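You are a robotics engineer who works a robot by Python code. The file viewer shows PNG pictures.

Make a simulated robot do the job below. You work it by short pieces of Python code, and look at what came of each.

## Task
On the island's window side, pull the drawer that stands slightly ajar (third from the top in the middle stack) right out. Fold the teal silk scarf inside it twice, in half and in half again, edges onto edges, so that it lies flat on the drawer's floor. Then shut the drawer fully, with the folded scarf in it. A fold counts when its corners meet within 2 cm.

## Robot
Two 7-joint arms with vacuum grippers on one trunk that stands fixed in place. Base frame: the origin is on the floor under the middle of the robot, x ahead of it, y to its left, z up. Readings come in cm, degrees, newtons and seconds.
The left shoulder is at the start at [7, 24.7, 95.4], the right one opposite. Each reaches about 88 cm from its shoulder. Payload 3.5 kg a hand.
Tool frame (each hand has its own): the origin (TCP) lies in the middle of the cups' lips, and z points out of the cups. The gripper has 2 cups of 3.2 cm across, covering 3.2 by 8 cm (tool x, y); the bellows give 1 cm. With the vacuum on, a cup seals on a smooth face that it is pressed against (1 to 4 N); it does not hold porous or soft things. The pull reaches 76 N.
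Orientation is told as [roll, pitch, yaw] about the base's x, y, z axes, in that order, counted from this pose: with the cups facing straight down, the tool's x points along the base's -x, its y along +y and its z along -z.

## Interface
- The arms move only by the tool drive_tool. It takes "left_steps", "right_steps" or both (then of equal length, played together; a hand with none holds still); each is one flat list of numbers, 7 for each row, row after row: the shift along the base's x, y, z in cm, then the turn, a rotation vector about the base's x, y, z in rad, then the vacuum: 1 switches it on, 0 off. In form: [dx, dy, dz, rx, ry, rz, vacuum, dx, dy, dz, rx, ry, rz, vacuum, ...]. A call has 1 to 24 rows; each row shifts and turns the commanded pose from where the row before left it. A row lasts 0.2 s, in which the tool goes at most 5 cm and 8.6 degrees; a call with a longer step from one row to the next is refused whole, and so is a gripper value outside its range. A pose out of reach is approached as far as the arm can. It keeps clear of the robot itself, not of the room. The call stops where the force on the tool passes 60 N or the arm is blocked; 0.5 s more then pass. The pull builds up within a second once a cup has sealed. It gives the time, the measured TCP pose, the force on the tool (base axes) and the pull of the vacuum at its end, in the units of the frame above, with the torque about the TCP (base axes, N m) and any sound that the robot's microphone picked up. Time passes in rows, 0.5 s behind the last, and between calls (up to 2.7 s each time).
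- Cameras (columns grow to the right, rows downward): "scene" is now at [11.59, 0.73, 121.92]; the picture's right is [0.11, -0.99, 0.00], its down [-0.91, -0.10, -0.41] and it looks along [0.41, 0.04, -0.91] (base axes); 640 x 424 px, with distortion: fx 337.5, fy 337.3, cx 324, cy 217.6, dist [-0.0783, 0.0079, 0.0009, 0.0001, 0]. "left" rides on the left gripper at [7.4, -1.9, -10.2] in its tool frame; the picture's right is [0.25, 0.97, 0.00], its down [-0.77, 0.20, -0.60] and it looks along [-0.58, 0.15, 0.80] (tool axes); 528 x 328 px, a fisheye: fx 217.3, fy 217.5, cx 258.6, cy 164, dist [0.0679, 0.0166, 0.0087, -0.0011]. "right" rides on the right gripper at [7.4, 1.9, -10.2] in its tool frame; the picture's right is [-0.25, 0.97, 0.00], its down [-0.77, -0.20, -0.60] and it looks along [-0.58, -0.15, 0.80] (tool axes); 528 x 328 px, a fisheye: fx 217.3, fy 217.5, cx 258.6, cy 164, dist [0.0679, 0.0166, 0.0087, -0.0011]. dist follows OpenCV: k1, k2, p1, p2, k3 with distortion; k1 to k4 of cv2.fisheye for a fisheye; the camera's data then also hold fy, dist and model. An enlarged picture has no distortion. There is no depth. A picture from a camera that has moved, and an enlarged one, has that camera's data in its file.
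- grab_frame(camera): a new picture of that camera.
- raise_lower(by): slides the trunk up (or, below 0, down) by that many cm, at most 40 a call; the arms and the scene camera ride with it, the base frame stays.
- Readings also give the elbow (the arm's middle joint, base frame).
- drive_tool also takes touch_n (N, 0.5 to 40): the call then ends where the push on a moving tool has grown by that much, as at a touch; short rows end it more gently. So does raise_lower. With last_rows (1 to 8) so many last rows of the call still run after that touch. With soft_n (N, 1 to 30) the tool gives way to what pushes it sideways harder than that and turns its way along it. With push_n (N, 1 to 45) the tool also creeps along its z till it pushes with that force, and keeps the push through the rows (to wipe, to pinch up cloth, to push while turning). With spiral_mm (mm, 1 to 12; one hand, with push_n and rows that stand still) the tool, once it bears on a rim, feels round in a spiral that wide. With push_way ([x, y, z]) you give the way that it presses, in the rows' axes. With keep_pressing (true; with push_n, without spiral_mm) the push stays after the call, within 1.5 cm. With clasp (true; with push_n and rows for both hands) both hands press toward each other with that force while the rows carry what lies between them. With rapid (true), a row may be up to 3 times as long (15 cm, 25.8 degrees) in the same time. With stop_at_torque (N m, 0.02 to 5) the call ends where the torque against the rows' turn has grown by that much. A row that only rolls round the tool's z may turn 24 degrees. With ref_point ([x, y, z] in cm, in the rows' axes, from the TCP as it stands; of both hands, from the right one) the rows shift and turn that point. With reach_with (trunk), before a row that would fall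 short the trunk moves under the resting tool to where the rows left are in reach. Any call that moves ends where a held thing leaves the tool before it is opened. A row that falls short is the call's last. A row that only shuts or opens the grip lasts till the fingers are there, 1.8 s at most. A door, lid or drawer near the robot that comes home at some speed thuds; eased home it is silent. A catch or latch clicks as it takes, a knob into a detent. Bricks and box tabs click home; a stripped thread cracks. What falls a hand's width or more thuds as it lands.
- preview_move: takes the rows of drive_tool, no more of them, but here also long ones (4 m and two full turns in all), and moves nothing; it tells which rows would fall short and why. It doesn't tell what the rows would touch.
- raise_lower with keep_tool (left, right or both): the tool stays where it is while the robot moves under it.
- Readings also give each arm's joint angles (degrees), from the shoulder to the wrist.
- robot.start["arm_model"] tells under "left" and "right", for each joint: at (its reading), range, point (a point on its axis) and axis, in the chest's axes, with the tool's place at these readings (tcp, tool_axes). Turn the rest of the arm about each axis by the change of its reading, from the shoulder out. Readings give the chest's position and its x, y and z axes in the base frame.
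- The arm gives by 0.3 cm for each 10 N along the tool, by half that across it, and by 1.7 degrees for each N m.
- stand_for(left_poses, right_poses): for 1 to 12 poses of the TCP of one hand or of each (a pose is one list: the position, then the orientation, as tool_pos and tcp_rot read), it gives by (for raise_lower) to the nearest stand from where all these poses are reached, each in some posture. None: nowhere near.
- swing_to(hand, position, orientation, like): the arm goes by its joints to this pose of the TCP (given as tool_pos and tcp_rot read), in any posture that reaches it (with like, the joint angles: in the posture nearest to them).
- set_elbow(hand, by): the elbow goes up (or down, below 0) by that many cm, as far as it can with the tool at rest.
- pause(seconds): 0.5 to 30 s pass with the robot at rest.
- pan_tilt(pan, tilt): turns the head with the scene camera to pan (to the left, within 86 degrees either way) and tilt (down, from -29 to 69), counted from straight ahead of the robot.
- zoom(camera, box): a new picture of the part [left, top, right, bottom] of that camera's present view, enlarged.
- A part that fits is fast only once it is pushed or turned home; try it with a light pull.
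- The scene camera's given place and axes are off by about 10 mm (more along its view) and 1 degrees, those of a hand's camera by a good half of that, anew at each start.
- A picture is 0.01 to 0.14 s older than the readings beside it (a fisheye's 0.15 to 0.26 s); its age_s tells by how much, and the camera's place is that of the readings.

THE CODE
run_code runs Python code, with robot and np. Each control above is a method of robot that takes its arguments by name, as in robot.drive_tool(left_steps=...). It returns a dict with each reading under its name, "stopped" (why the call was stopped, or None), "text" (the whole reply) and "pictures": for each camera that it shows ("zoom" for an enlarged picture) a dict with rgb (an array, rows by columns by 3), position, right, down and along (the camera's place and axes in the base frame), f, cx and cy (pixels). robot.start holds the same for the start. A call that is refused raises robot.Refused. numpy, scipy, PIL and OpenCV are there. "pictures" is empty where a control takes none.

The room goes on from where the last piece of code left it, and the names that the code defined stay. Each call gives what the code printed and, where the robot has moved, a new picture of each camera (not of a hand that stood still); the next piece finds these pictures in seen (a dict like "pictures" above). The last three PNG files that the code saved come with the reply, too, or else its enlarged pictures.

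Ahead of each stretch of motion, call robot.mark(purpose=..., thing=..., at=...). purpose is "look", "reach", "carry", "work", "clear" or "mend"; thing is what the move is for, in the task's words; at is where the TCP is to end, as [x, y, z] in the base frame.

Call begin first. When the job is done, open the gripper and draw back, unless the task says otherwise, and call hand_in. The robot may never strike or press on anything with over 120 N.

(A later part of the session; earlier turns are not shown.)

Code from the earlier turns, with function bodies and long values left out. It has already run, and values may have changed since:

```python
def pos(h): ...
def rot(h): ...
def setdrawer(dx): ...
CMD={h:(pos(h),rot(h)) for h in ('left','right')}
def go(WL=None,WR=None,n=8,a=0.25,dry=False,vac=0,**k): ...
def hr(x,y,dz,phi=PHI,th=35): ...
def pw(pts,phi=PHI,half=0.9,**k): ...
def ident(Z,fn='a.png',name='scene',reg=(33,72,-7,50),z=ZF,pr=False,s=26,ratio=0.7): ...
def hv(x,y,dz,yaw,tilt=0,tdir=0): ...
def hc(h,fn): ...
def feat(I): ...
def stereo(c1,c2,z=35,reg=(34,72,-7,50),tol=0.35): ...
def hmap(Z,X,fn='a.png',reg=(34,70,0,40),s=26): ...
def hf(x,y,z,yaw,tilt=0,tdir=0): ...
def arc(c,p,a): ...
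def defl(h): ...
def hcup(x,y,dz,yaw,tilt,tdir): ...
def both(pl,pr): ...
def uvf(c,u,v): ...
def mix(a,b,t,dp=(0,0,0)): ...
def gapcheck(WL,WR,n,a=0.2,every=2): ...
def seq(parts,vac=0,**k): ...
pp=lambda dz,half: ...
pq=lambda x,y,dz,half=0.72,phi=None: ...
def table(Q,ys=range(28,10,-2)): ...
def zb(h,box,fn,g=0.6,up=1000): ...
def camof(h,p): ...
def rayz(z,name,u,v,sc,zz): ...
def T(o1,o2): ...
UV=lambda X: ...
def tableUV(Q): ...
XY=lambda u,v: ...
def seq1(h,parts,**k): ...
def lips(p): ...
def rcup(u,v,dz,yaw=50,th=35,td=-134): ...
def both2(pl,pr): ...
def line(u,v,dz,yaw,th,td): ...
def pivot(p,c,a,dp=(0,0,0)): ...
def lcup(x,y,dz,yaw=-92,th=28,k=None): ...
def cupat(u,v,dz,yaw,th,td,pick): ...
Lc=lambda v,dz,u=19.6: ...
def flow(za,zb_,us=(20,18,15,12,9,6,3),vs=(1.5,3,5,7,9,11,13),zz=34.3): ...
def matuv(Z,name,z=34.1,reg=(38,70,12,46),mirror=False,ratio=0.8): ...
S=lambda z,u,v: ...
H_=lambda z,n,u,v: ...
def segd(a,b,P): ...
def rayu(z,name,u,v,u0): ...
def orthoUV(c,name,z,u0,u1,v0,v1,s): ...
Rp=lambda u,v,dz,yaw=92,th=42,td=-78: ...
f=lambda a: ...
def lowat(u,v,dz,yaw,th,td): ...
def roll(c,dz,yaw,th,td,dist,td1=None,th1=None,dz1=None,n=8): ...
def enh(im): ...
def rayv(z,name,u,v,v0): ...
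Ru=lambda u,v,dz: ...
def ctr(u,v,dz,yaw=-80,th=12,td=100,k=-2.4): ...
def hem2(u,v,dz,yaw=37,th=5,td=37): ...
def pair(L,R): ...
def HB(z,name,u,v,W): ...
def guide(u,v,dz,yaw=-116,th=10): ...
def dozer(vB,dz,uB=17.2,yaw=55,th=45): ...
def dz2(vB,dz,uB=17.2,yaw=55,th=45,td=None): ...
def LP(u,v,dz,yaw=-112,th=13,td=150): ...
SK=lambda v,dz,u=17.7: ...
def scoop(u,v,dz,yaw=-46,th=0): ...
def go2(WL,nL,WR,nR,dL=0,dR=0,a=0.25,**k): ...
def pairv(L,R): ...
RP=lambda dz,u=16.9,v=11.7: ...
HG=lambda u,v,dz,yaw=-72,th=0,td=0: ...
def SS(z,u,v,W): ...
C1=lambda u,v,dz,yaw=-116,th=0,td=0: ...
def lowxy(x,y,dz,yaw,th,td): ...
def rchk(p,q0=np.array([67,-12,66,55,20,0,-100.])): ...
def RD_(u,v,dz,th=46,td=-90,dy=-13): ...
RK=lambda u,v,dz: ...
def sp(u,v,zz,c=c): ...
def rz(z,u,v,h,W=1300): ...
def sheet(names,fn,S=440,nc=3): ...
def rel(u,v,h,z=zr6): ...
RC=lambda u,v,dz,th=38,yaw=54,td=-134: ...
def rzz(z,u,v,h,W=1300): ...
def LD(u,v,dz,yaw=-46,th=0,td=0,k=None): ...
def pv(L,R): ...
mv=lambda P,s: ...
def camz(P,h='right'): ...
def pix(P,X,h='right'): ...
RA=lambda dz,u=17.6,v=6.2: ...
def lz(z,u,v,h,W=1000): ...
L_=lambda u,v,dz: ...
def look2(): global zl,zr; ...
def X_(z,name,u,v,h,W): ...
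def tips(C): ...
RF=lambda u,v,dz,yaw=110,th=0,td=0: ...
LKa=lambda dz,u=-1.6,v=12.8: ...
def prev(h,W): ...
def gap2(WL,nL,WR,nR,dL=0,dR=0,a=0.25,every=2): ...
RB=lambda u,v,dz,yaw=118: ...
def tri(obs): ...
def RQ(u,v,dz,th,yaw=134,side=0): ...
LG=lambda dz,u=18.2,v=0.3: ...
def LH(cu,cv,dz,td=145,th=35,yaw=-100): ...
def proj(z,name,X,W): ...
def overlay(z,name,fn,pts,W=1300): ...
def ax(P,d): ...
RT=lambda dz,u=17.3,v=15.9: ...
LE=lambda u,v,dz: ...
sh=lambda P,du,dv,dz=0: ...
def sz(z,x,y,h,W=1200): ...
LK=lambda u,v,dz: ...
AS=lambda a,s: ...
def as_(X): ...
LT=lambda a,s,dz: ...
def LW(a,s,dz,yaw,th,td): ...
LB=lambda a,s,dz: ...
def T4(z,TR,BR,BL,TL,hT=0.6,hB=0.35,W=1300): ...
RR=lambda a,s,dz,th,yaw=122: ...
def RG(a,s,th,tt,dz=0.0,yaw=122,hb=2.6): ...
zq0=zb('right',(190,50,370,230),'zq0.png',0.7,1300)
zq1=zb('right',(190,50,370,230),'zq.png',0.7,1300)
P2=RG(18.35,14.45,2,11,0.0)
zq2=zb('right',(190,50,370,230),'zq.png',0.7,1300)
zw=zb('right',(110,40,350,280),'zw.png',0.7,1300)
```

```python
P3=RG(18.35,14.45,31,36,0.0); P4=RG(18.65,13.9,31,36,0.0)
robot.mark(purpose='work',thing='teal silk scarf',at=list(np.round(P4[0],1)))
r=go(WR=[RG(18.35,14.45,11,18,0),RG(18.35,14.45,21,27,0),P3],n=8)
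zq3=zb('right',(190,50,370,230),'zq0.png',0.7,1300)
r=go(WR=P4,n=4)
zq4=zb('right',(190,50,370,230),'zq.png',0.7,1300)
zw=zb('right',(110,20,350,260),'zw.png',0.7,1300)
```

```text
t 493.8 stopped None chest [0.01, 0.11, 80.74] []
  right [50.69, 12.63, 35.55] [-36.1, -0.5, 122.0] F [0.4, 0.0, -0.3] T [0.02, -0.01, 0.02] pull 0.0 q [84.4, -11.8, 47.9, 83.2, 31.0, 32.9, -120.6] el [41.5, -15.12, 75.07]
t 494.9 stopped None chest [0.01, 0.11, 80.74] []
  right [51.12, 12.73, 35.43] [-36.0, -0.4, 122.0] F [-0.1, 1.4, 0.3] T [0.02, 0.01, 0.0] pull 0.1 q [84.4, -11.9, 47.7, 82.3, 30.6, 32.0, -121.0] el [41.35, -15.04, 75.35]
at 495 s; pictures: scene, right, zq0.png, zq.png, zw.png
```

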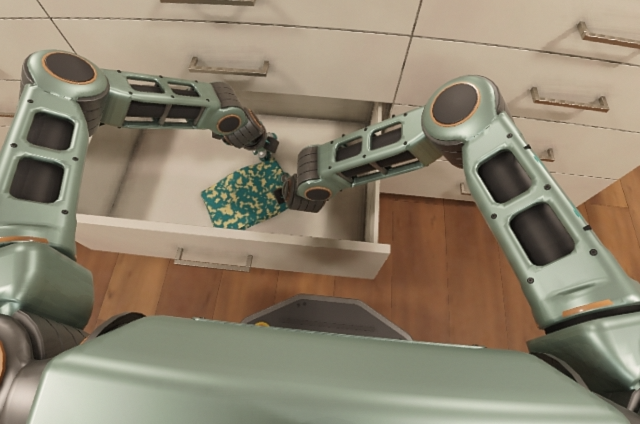

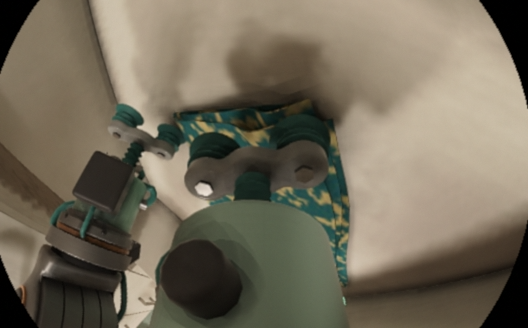

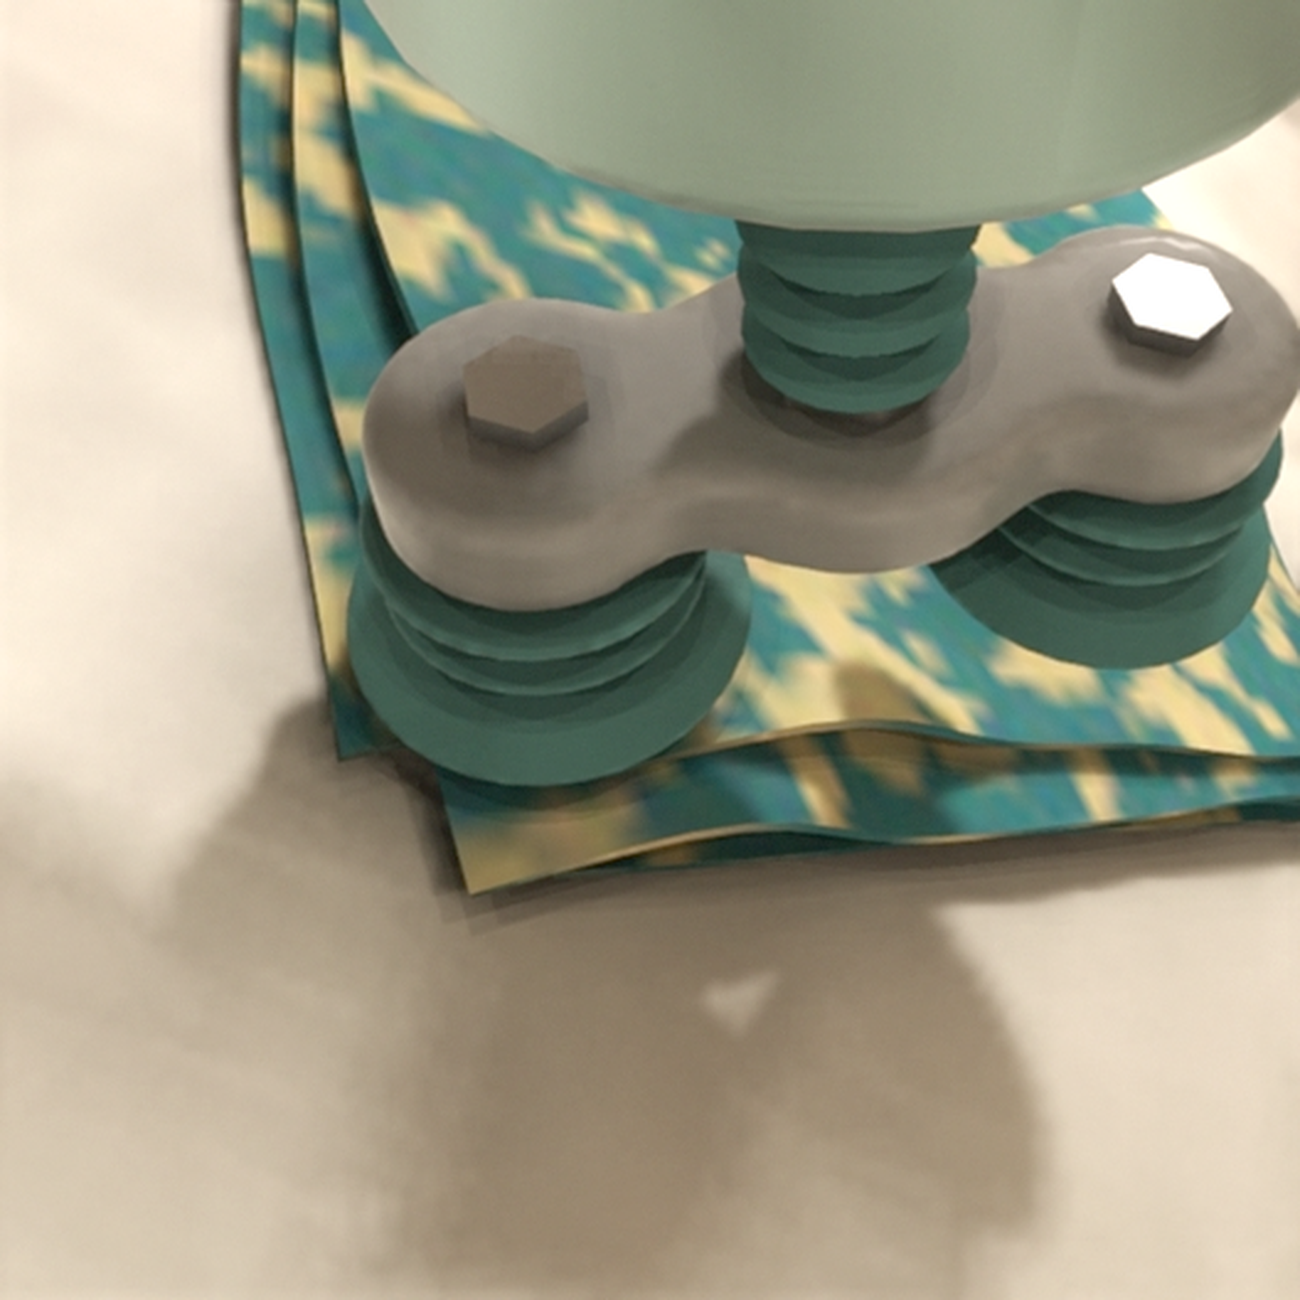

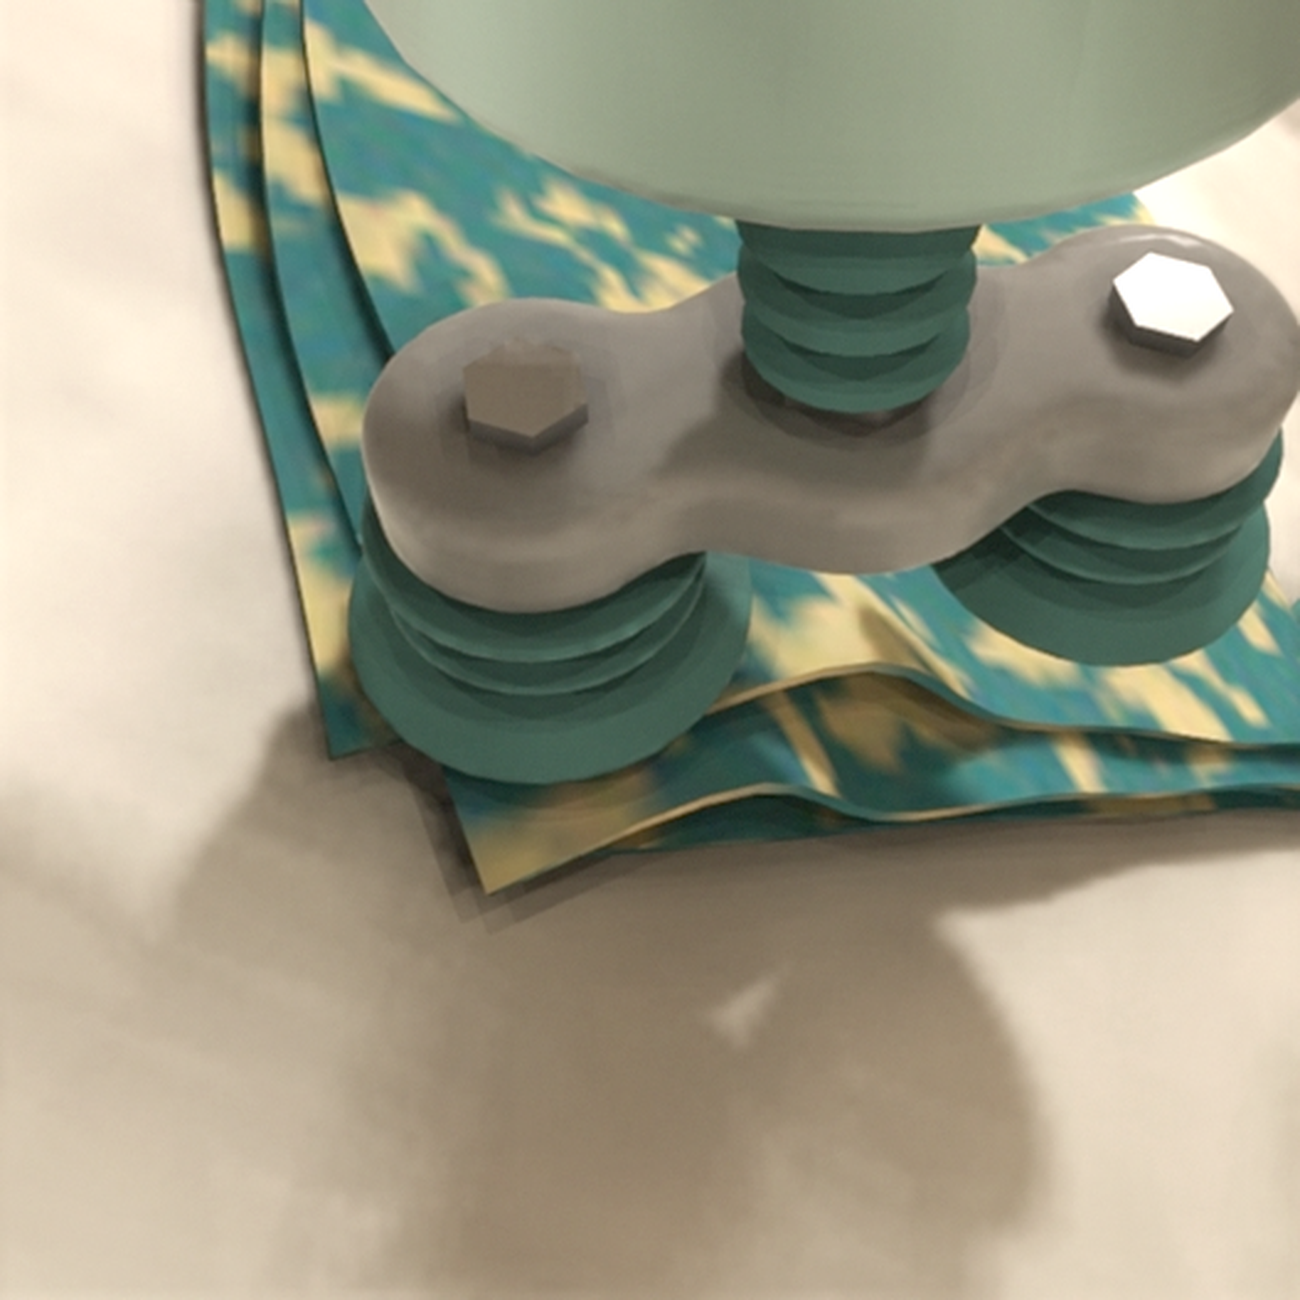

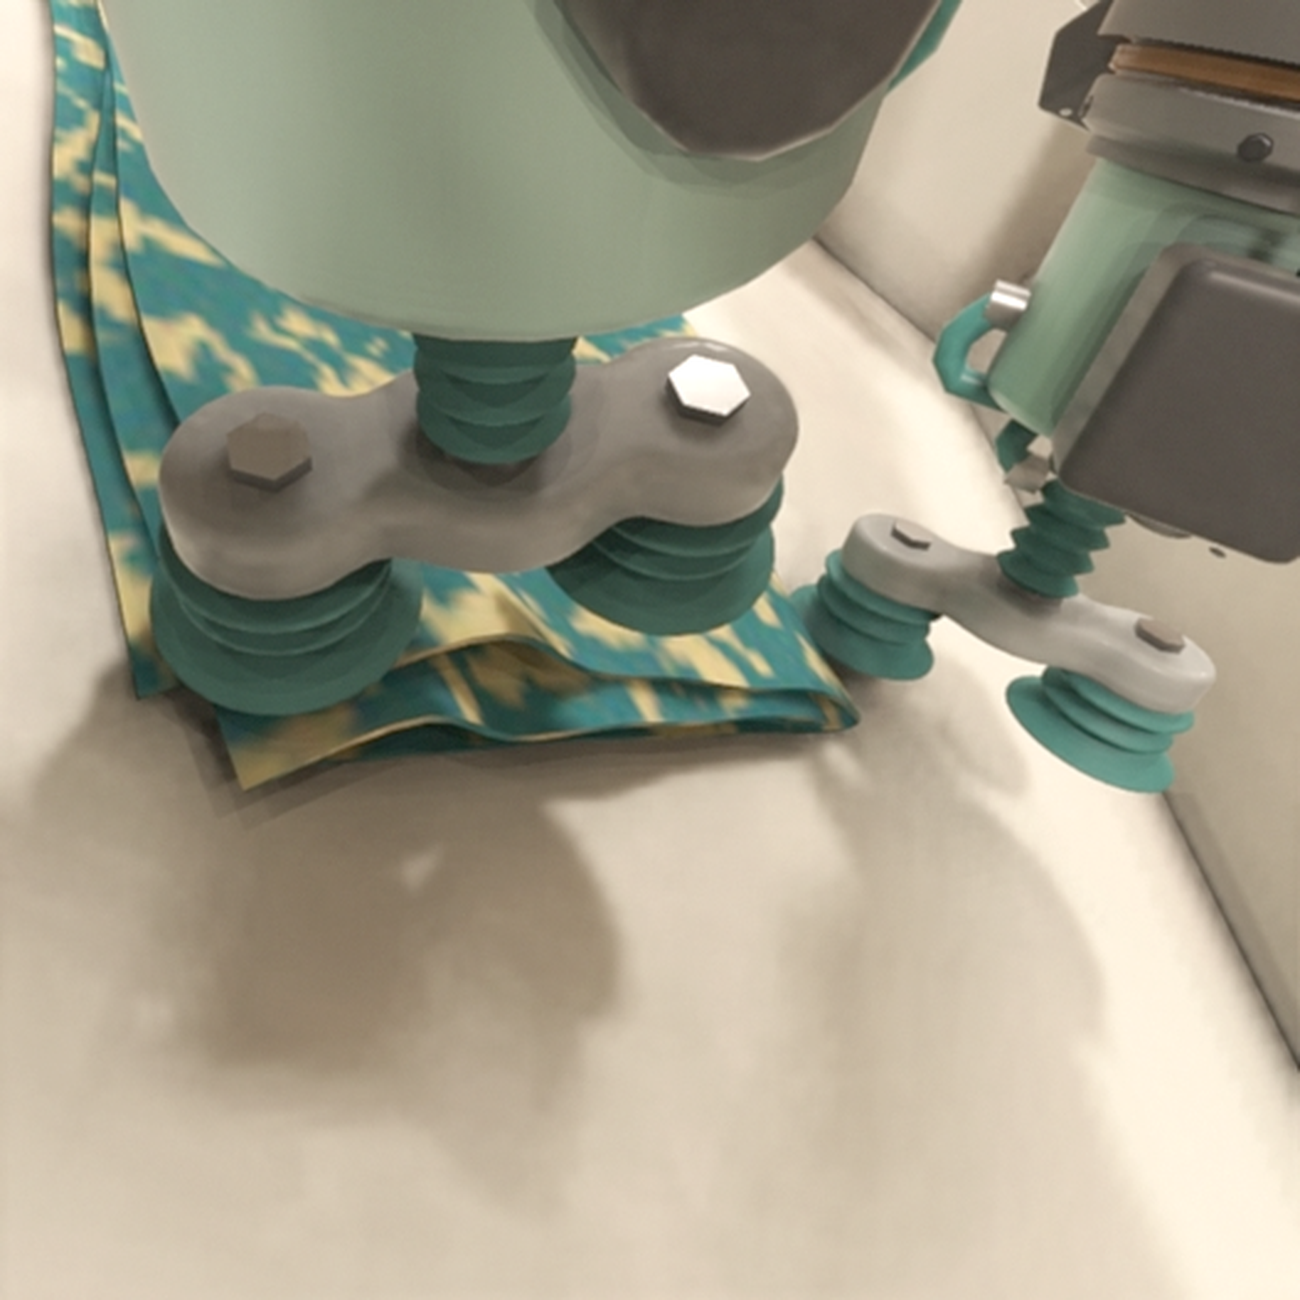

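```python
T4(zq4,None,(488,893),(329,759),None)
print('TL side',[as_(X_(zq4,'right',*p,0.06,1300)) for p in [(615,853),(800,835)]],[as_(X_(zq3,'right',*p,0.06,1300)) for p in [(565,873),(800,857)]])
P5=RG(18.65,13.9,15,21,0.0)
robot.mark(purpose='work',thing='teal silk scarf',at=list(np.round(P5[0],1)))
r=go(WR=[RG(18.65,13.9,23,28.5,0),P5],n=7)
zq5=zb('right',(190,50,370,230),'zq.png',0.7,1300)
zw=zb('right',(110,30,350,270),'zw.png',0.7,1300)
```

```text
{'BR': [20.89, 13.23], 'BL': [19.74, 14.26]}
{'BR-BL': 1.56}
TL side [array([20.42, 11.92,  0.06]), array([20.2 ,  9.96,  0.06])] [array([20.29, 12.85,  0.06]), array([20.12, 10.48,  0.06])]
t 496.8 stopped None chest [0.02, 0.11, 80.74] []
  right [51.57, 12.95, 34.35] [-21.2, -0.3, 121.9] F [-0.9, 0.4, 0.6] T [-0.01, 0.02, -0.02] pull 0.0 q [83.8, -16.1, 50.0, 70.1, 40.3, 11.5, -121.8] el [40.55, -12.43, 75.26]
at 497 s; pictures: scene, right, zq.png, zw.png
```

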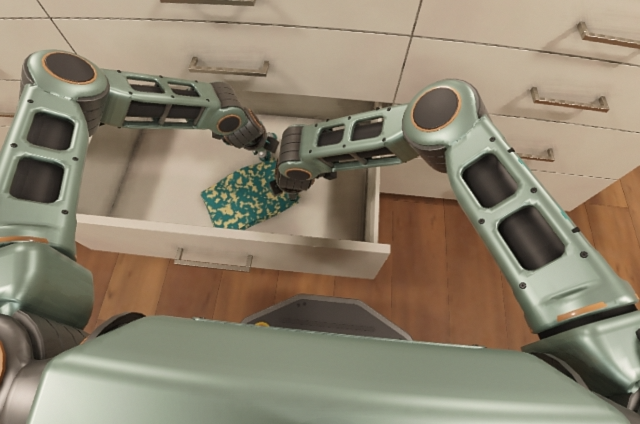

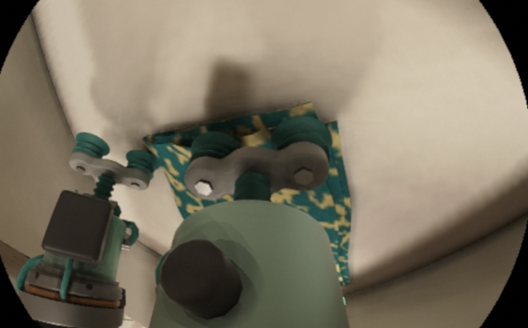

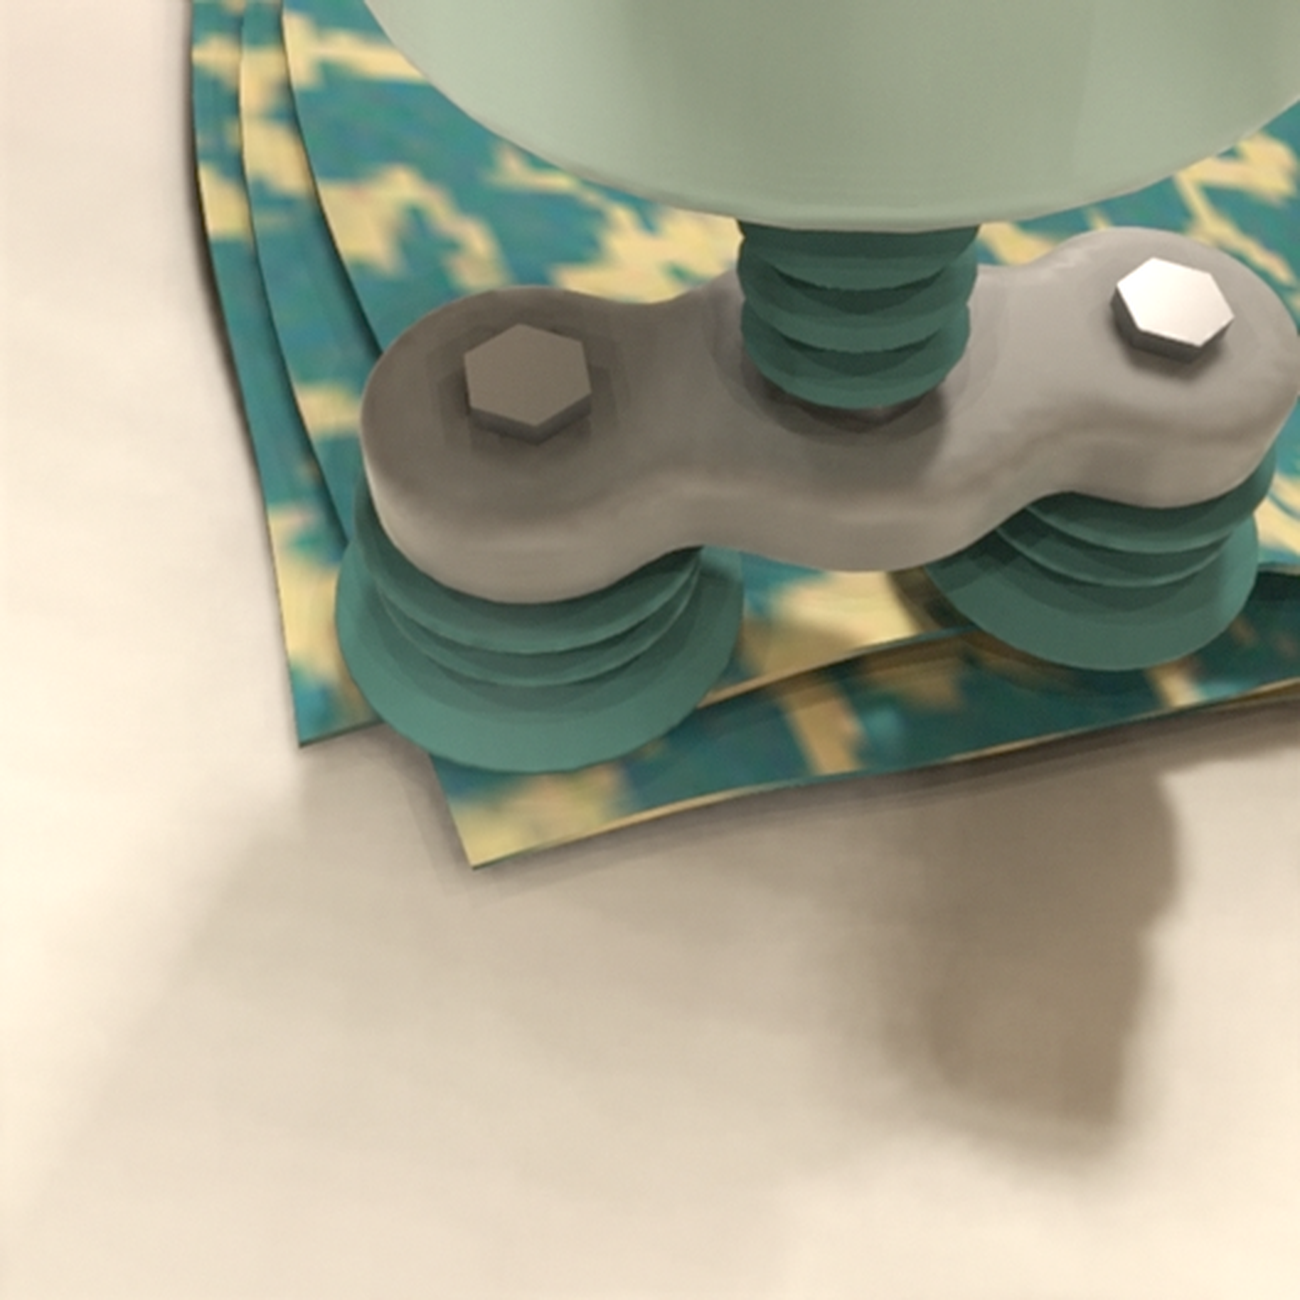

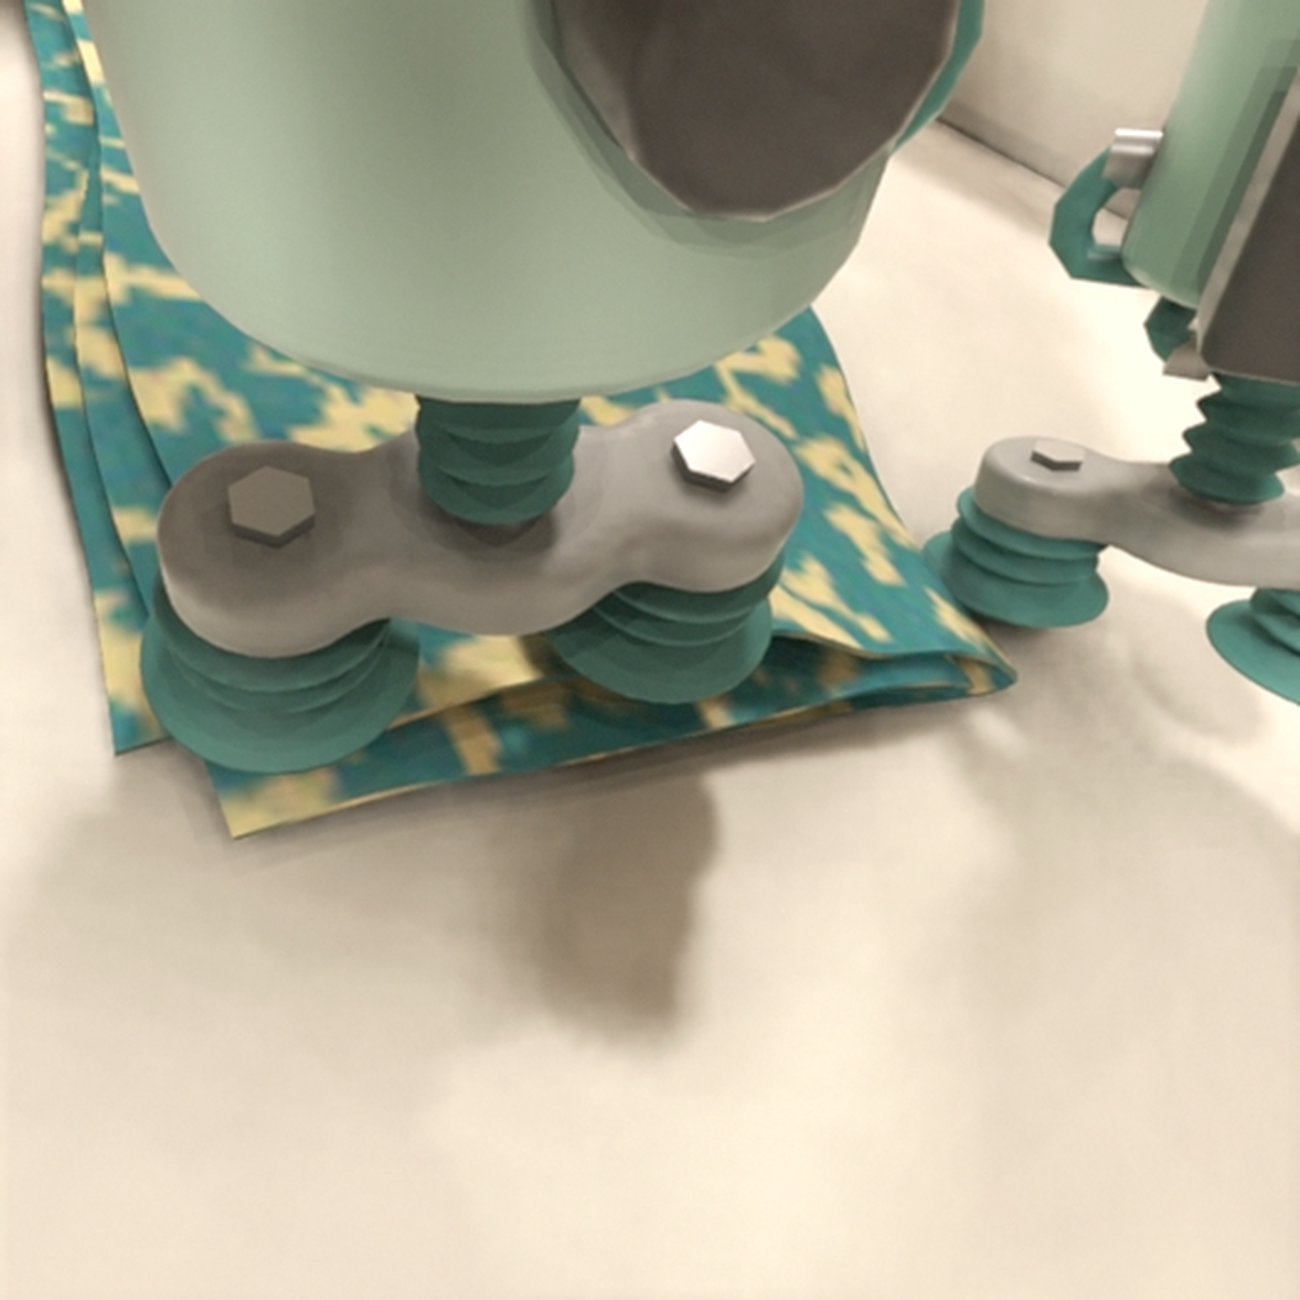

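```python
T4(zq5,None,(473,868),(300,746),None,hB=0.3)
print('G',as_(X_(zw,'right',1018,680,0.5,1300)),"G'",as_(X_(zw,'right',968,692,0.4,1300)))
print([as_(l) for l in lips((pos('right'),rot('right')))])
zg=zb('right',(125,95,215,185),'zg.png',0.6,1200)
zl=zb('left',(130,60,290,220),'zl.png',0.7,1200)
```

```text
{'BR': [20.73, 13.34], 'BL': [19.59, 14.44]}
{'BR-BL': 1.59}
G [19.4  0.1  0.5] G' [19.52  1.35  0.4 ]
[array([18.65, 13.65, -0.4 ]), array([18.69,  9.17,  1.34])]
at 497 s; pictures: zg.png, zl.png
```

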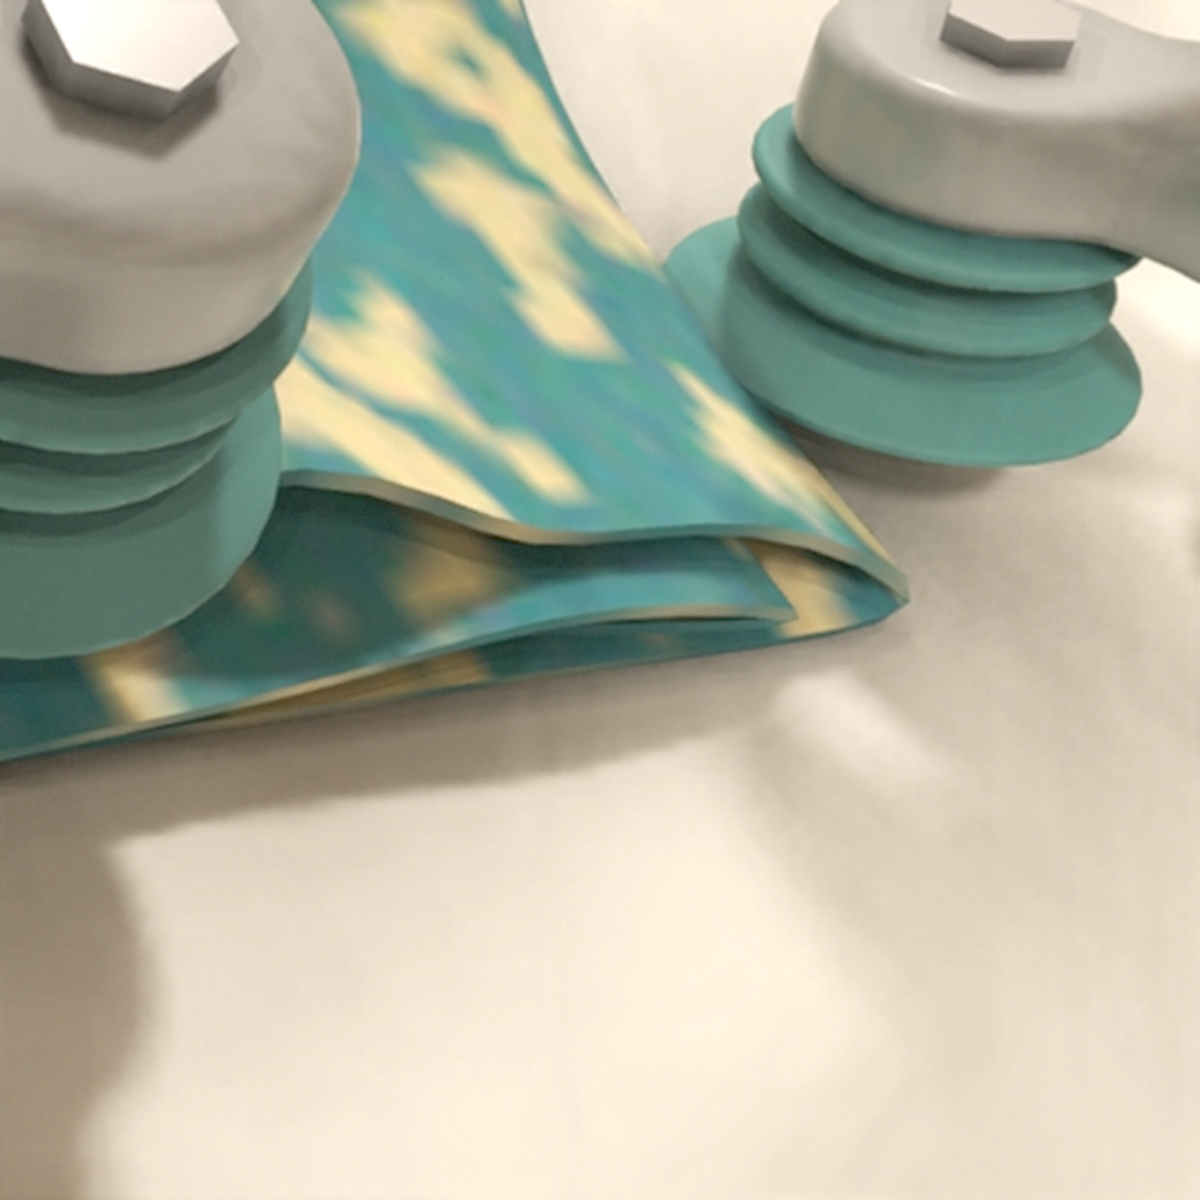

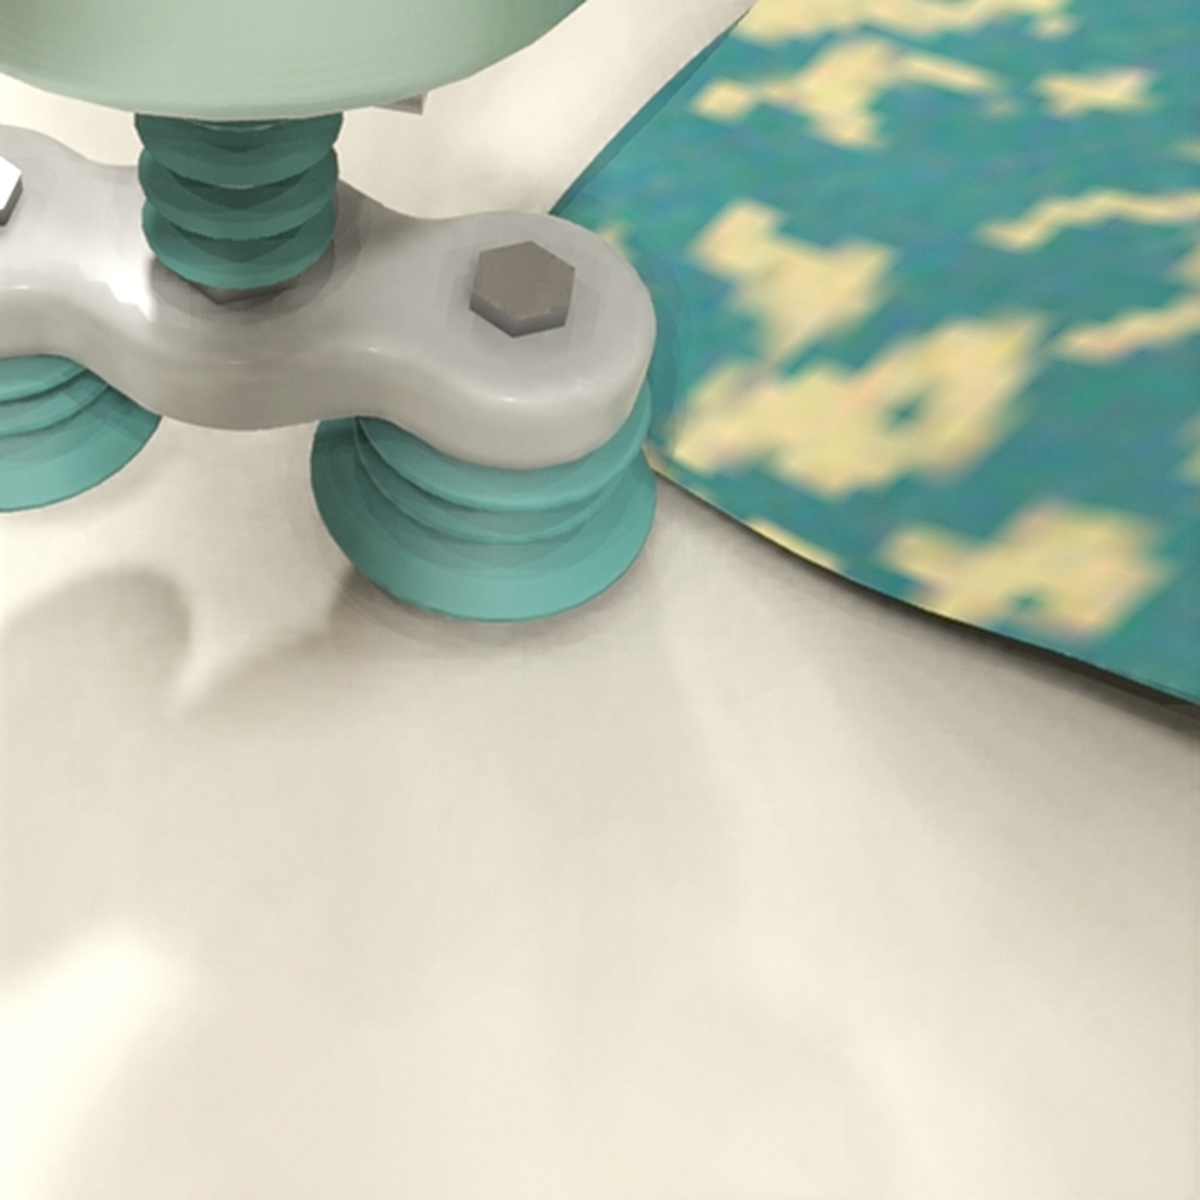

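```python
P6=RG(18.65,13.85,2,11,0.0)
print(pv(CMD['left'],P6)[:6])
robot.mark(purpose='work',thing='teal silk scarf',at=list(np.round(P6[0],1)))
r=go(WR=P6,n=6)
zq6=zb('right',(190,50,370,230),'zq.png',0.7,1300)
zg=zb('right',(110,110,200,200),'zg.png',0.6,1200)
```

```text
(np.float64(3.307705324393848), (11, 12), (4.7, 'h2', 14), (9.0, 'wallR', 9), np.float64(7.288768329157306e-06), np.float64(0.0007438892505582307))
t 498.4 stopped None chest [0.0, 0.02, 80.47] []
  right [51.8, 12.97, 33.44] [-11.2, -0.4, 122.0] F [-1.0, -0.9, 1.8] T [0.03, 0.03, -0.04] pull 0.0 q [81.6, -20.8, 50.0, 56.9, 46.9, -3.4, -126.5] el [38.87, -9.86, 73.95]
at 498 s; pictures: scene, right, zq.png, zg.png
```

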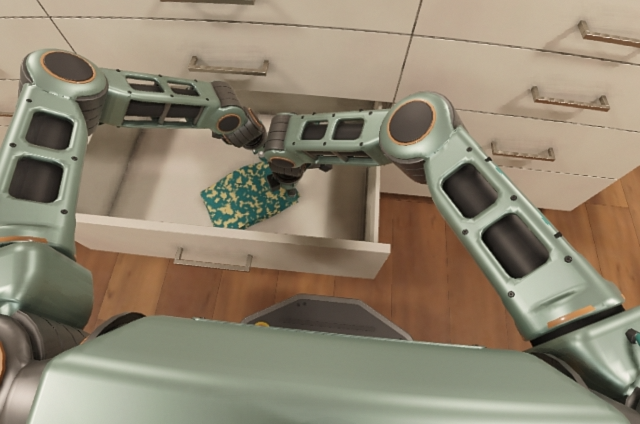

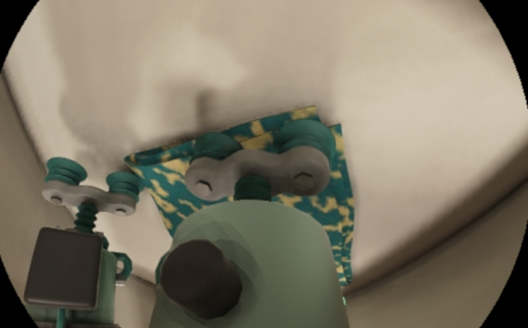

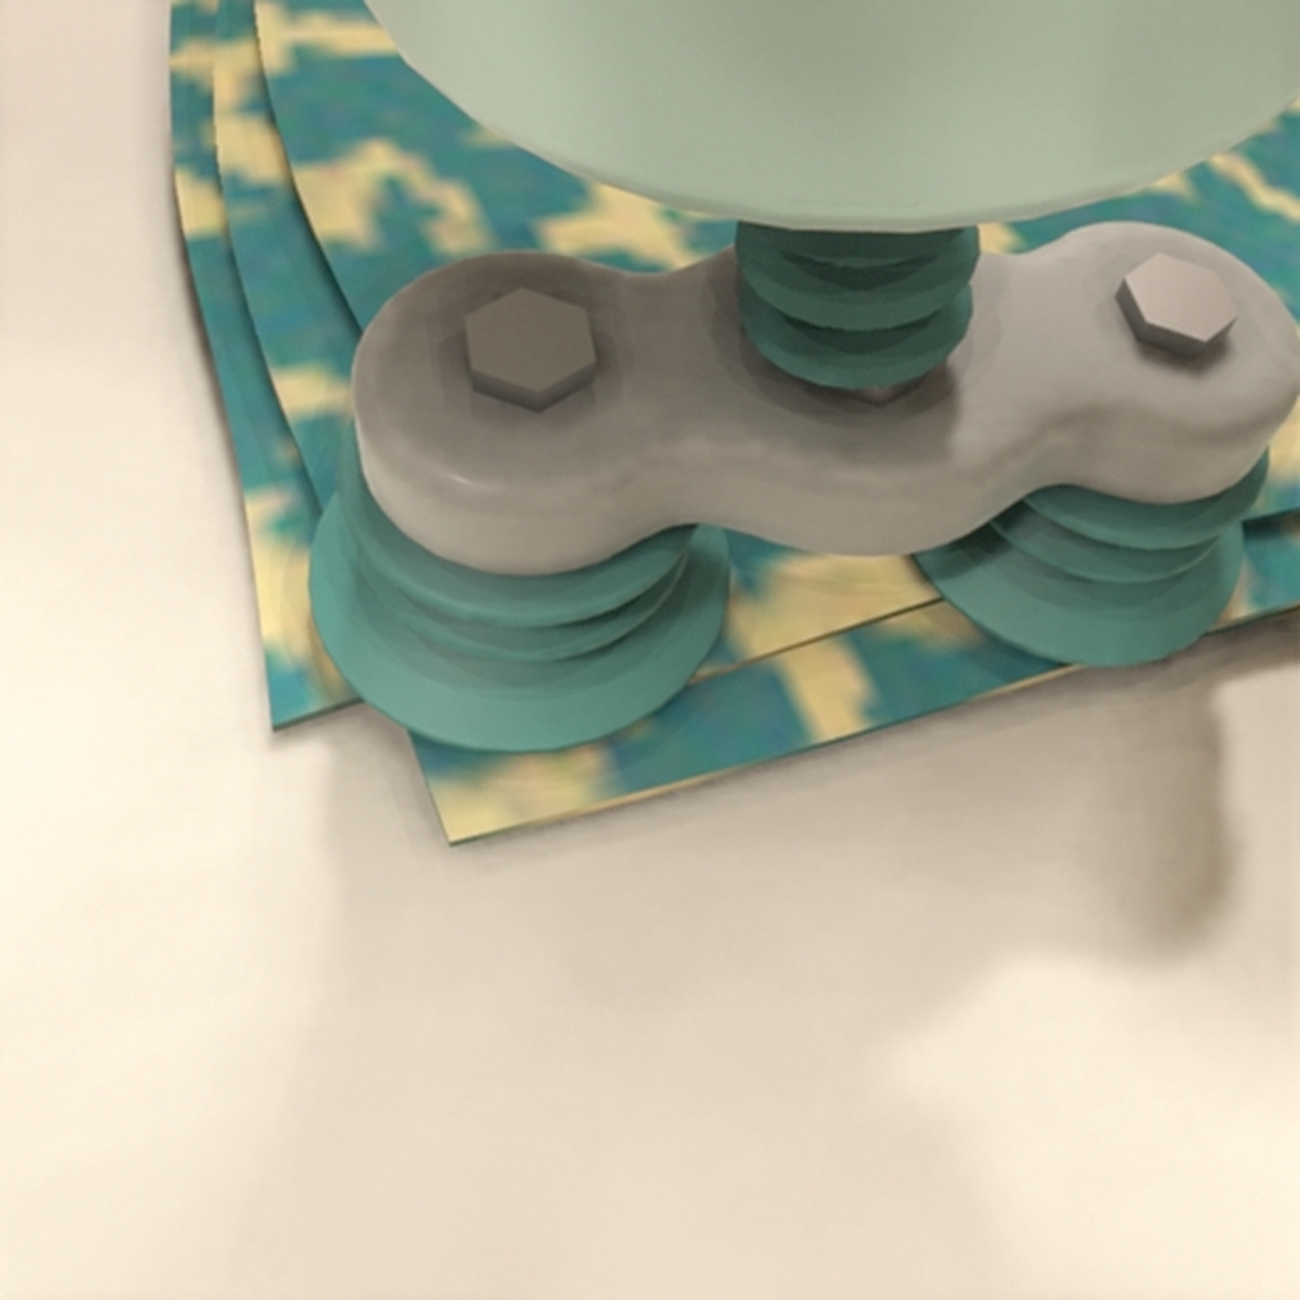

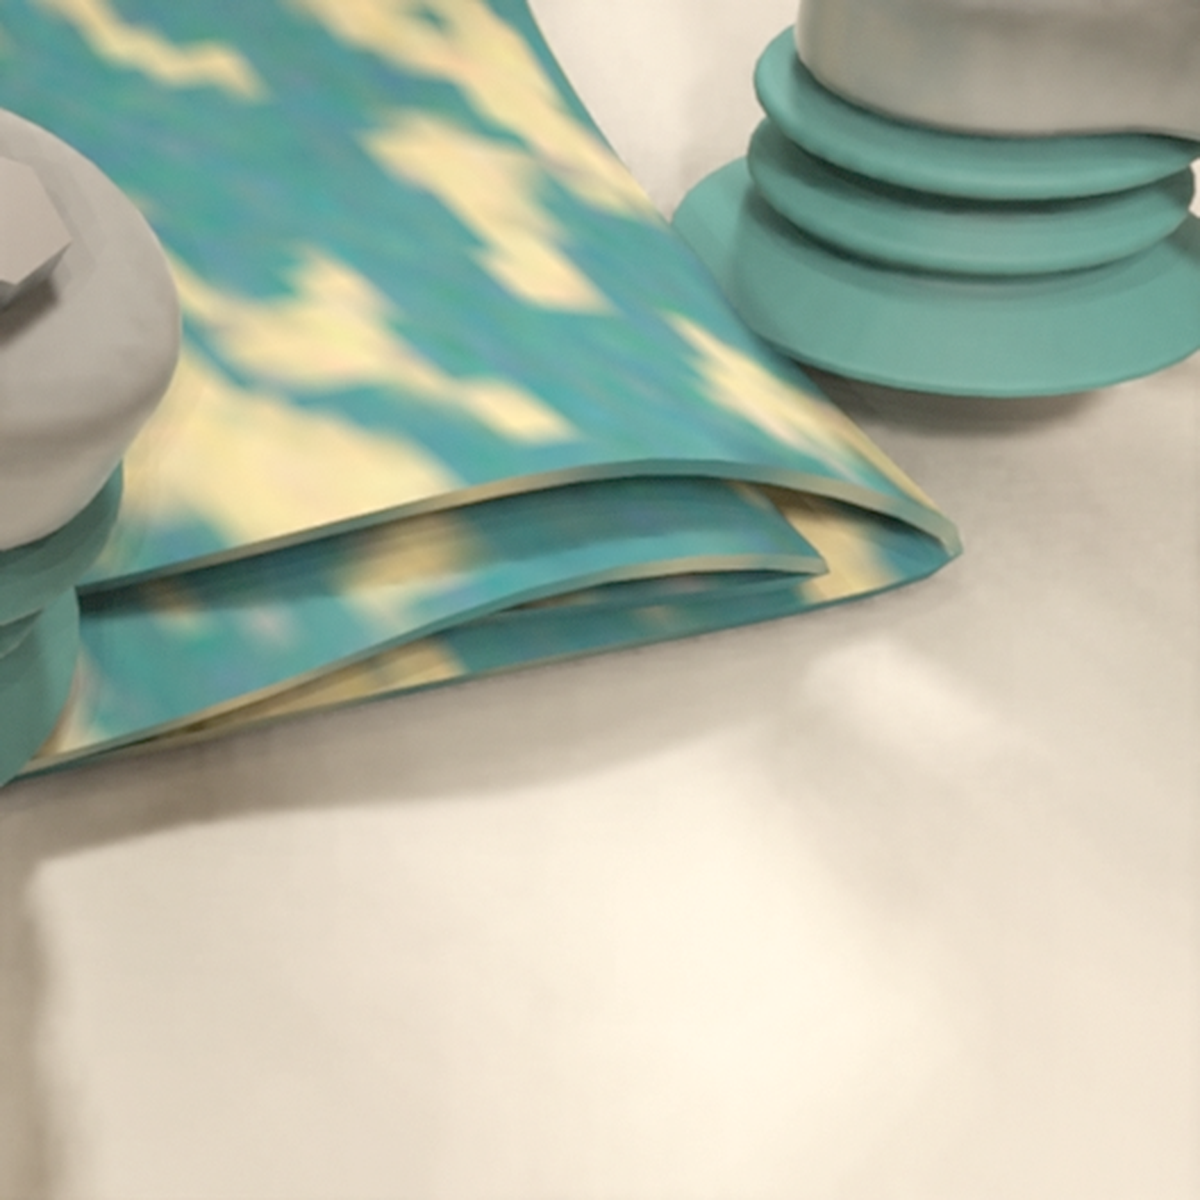

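```python
T4(zq6,None,(451,845),(273,730),None,hB=0.25)
print('G',as_(X_(zg,'right',962,551,0.5,1200)),"G'",as_(X_(zg,'right',829,572,0.5,1200)))
P7=RG(18.65,13.85,11,11,0.05); P8=RG(18.0,14.2,14,14,1.4)
robot.mark(purpose='clear',thing='teal silk scarf',at=list(np.round(P8[0],1)))
up1=(P6[0]+np.array([0,0,1.3]),P6[1])
r=go(WR=[up1,RG(17.6,14.6,16,16,1.5)],n=10)
zq7=zb('right',(190,50,370,230),'zq.png',0.7,1300)
zg=zb('right',(110,90,210,190),'zg.png',0.6,1200)
```

```text
{'BR': [20.76, 13.05], 'BL': [19.58, 14.2]}
{'BR-BL': 1.65}
G [19.47 -0.26  0.5 ] G' [19.5   0.83  0.5 ]
t 500.5 stopped None chest [0.01, 0.02, 80.47] []
  right [50.27, 13.3, 36.04] [-15.9, -0.3, 122.0] F [-0.3, 0.3, 0.3] T [0.0, -0.01, -0.01] pull 0.0 q [86.1, -17.4, 52.5, 70.1, 46.0, 5.5, -120.3] el [40.15, -11.74, 76.26]
at 501 s; pictures: scene, right, zq.png, zg.png
```

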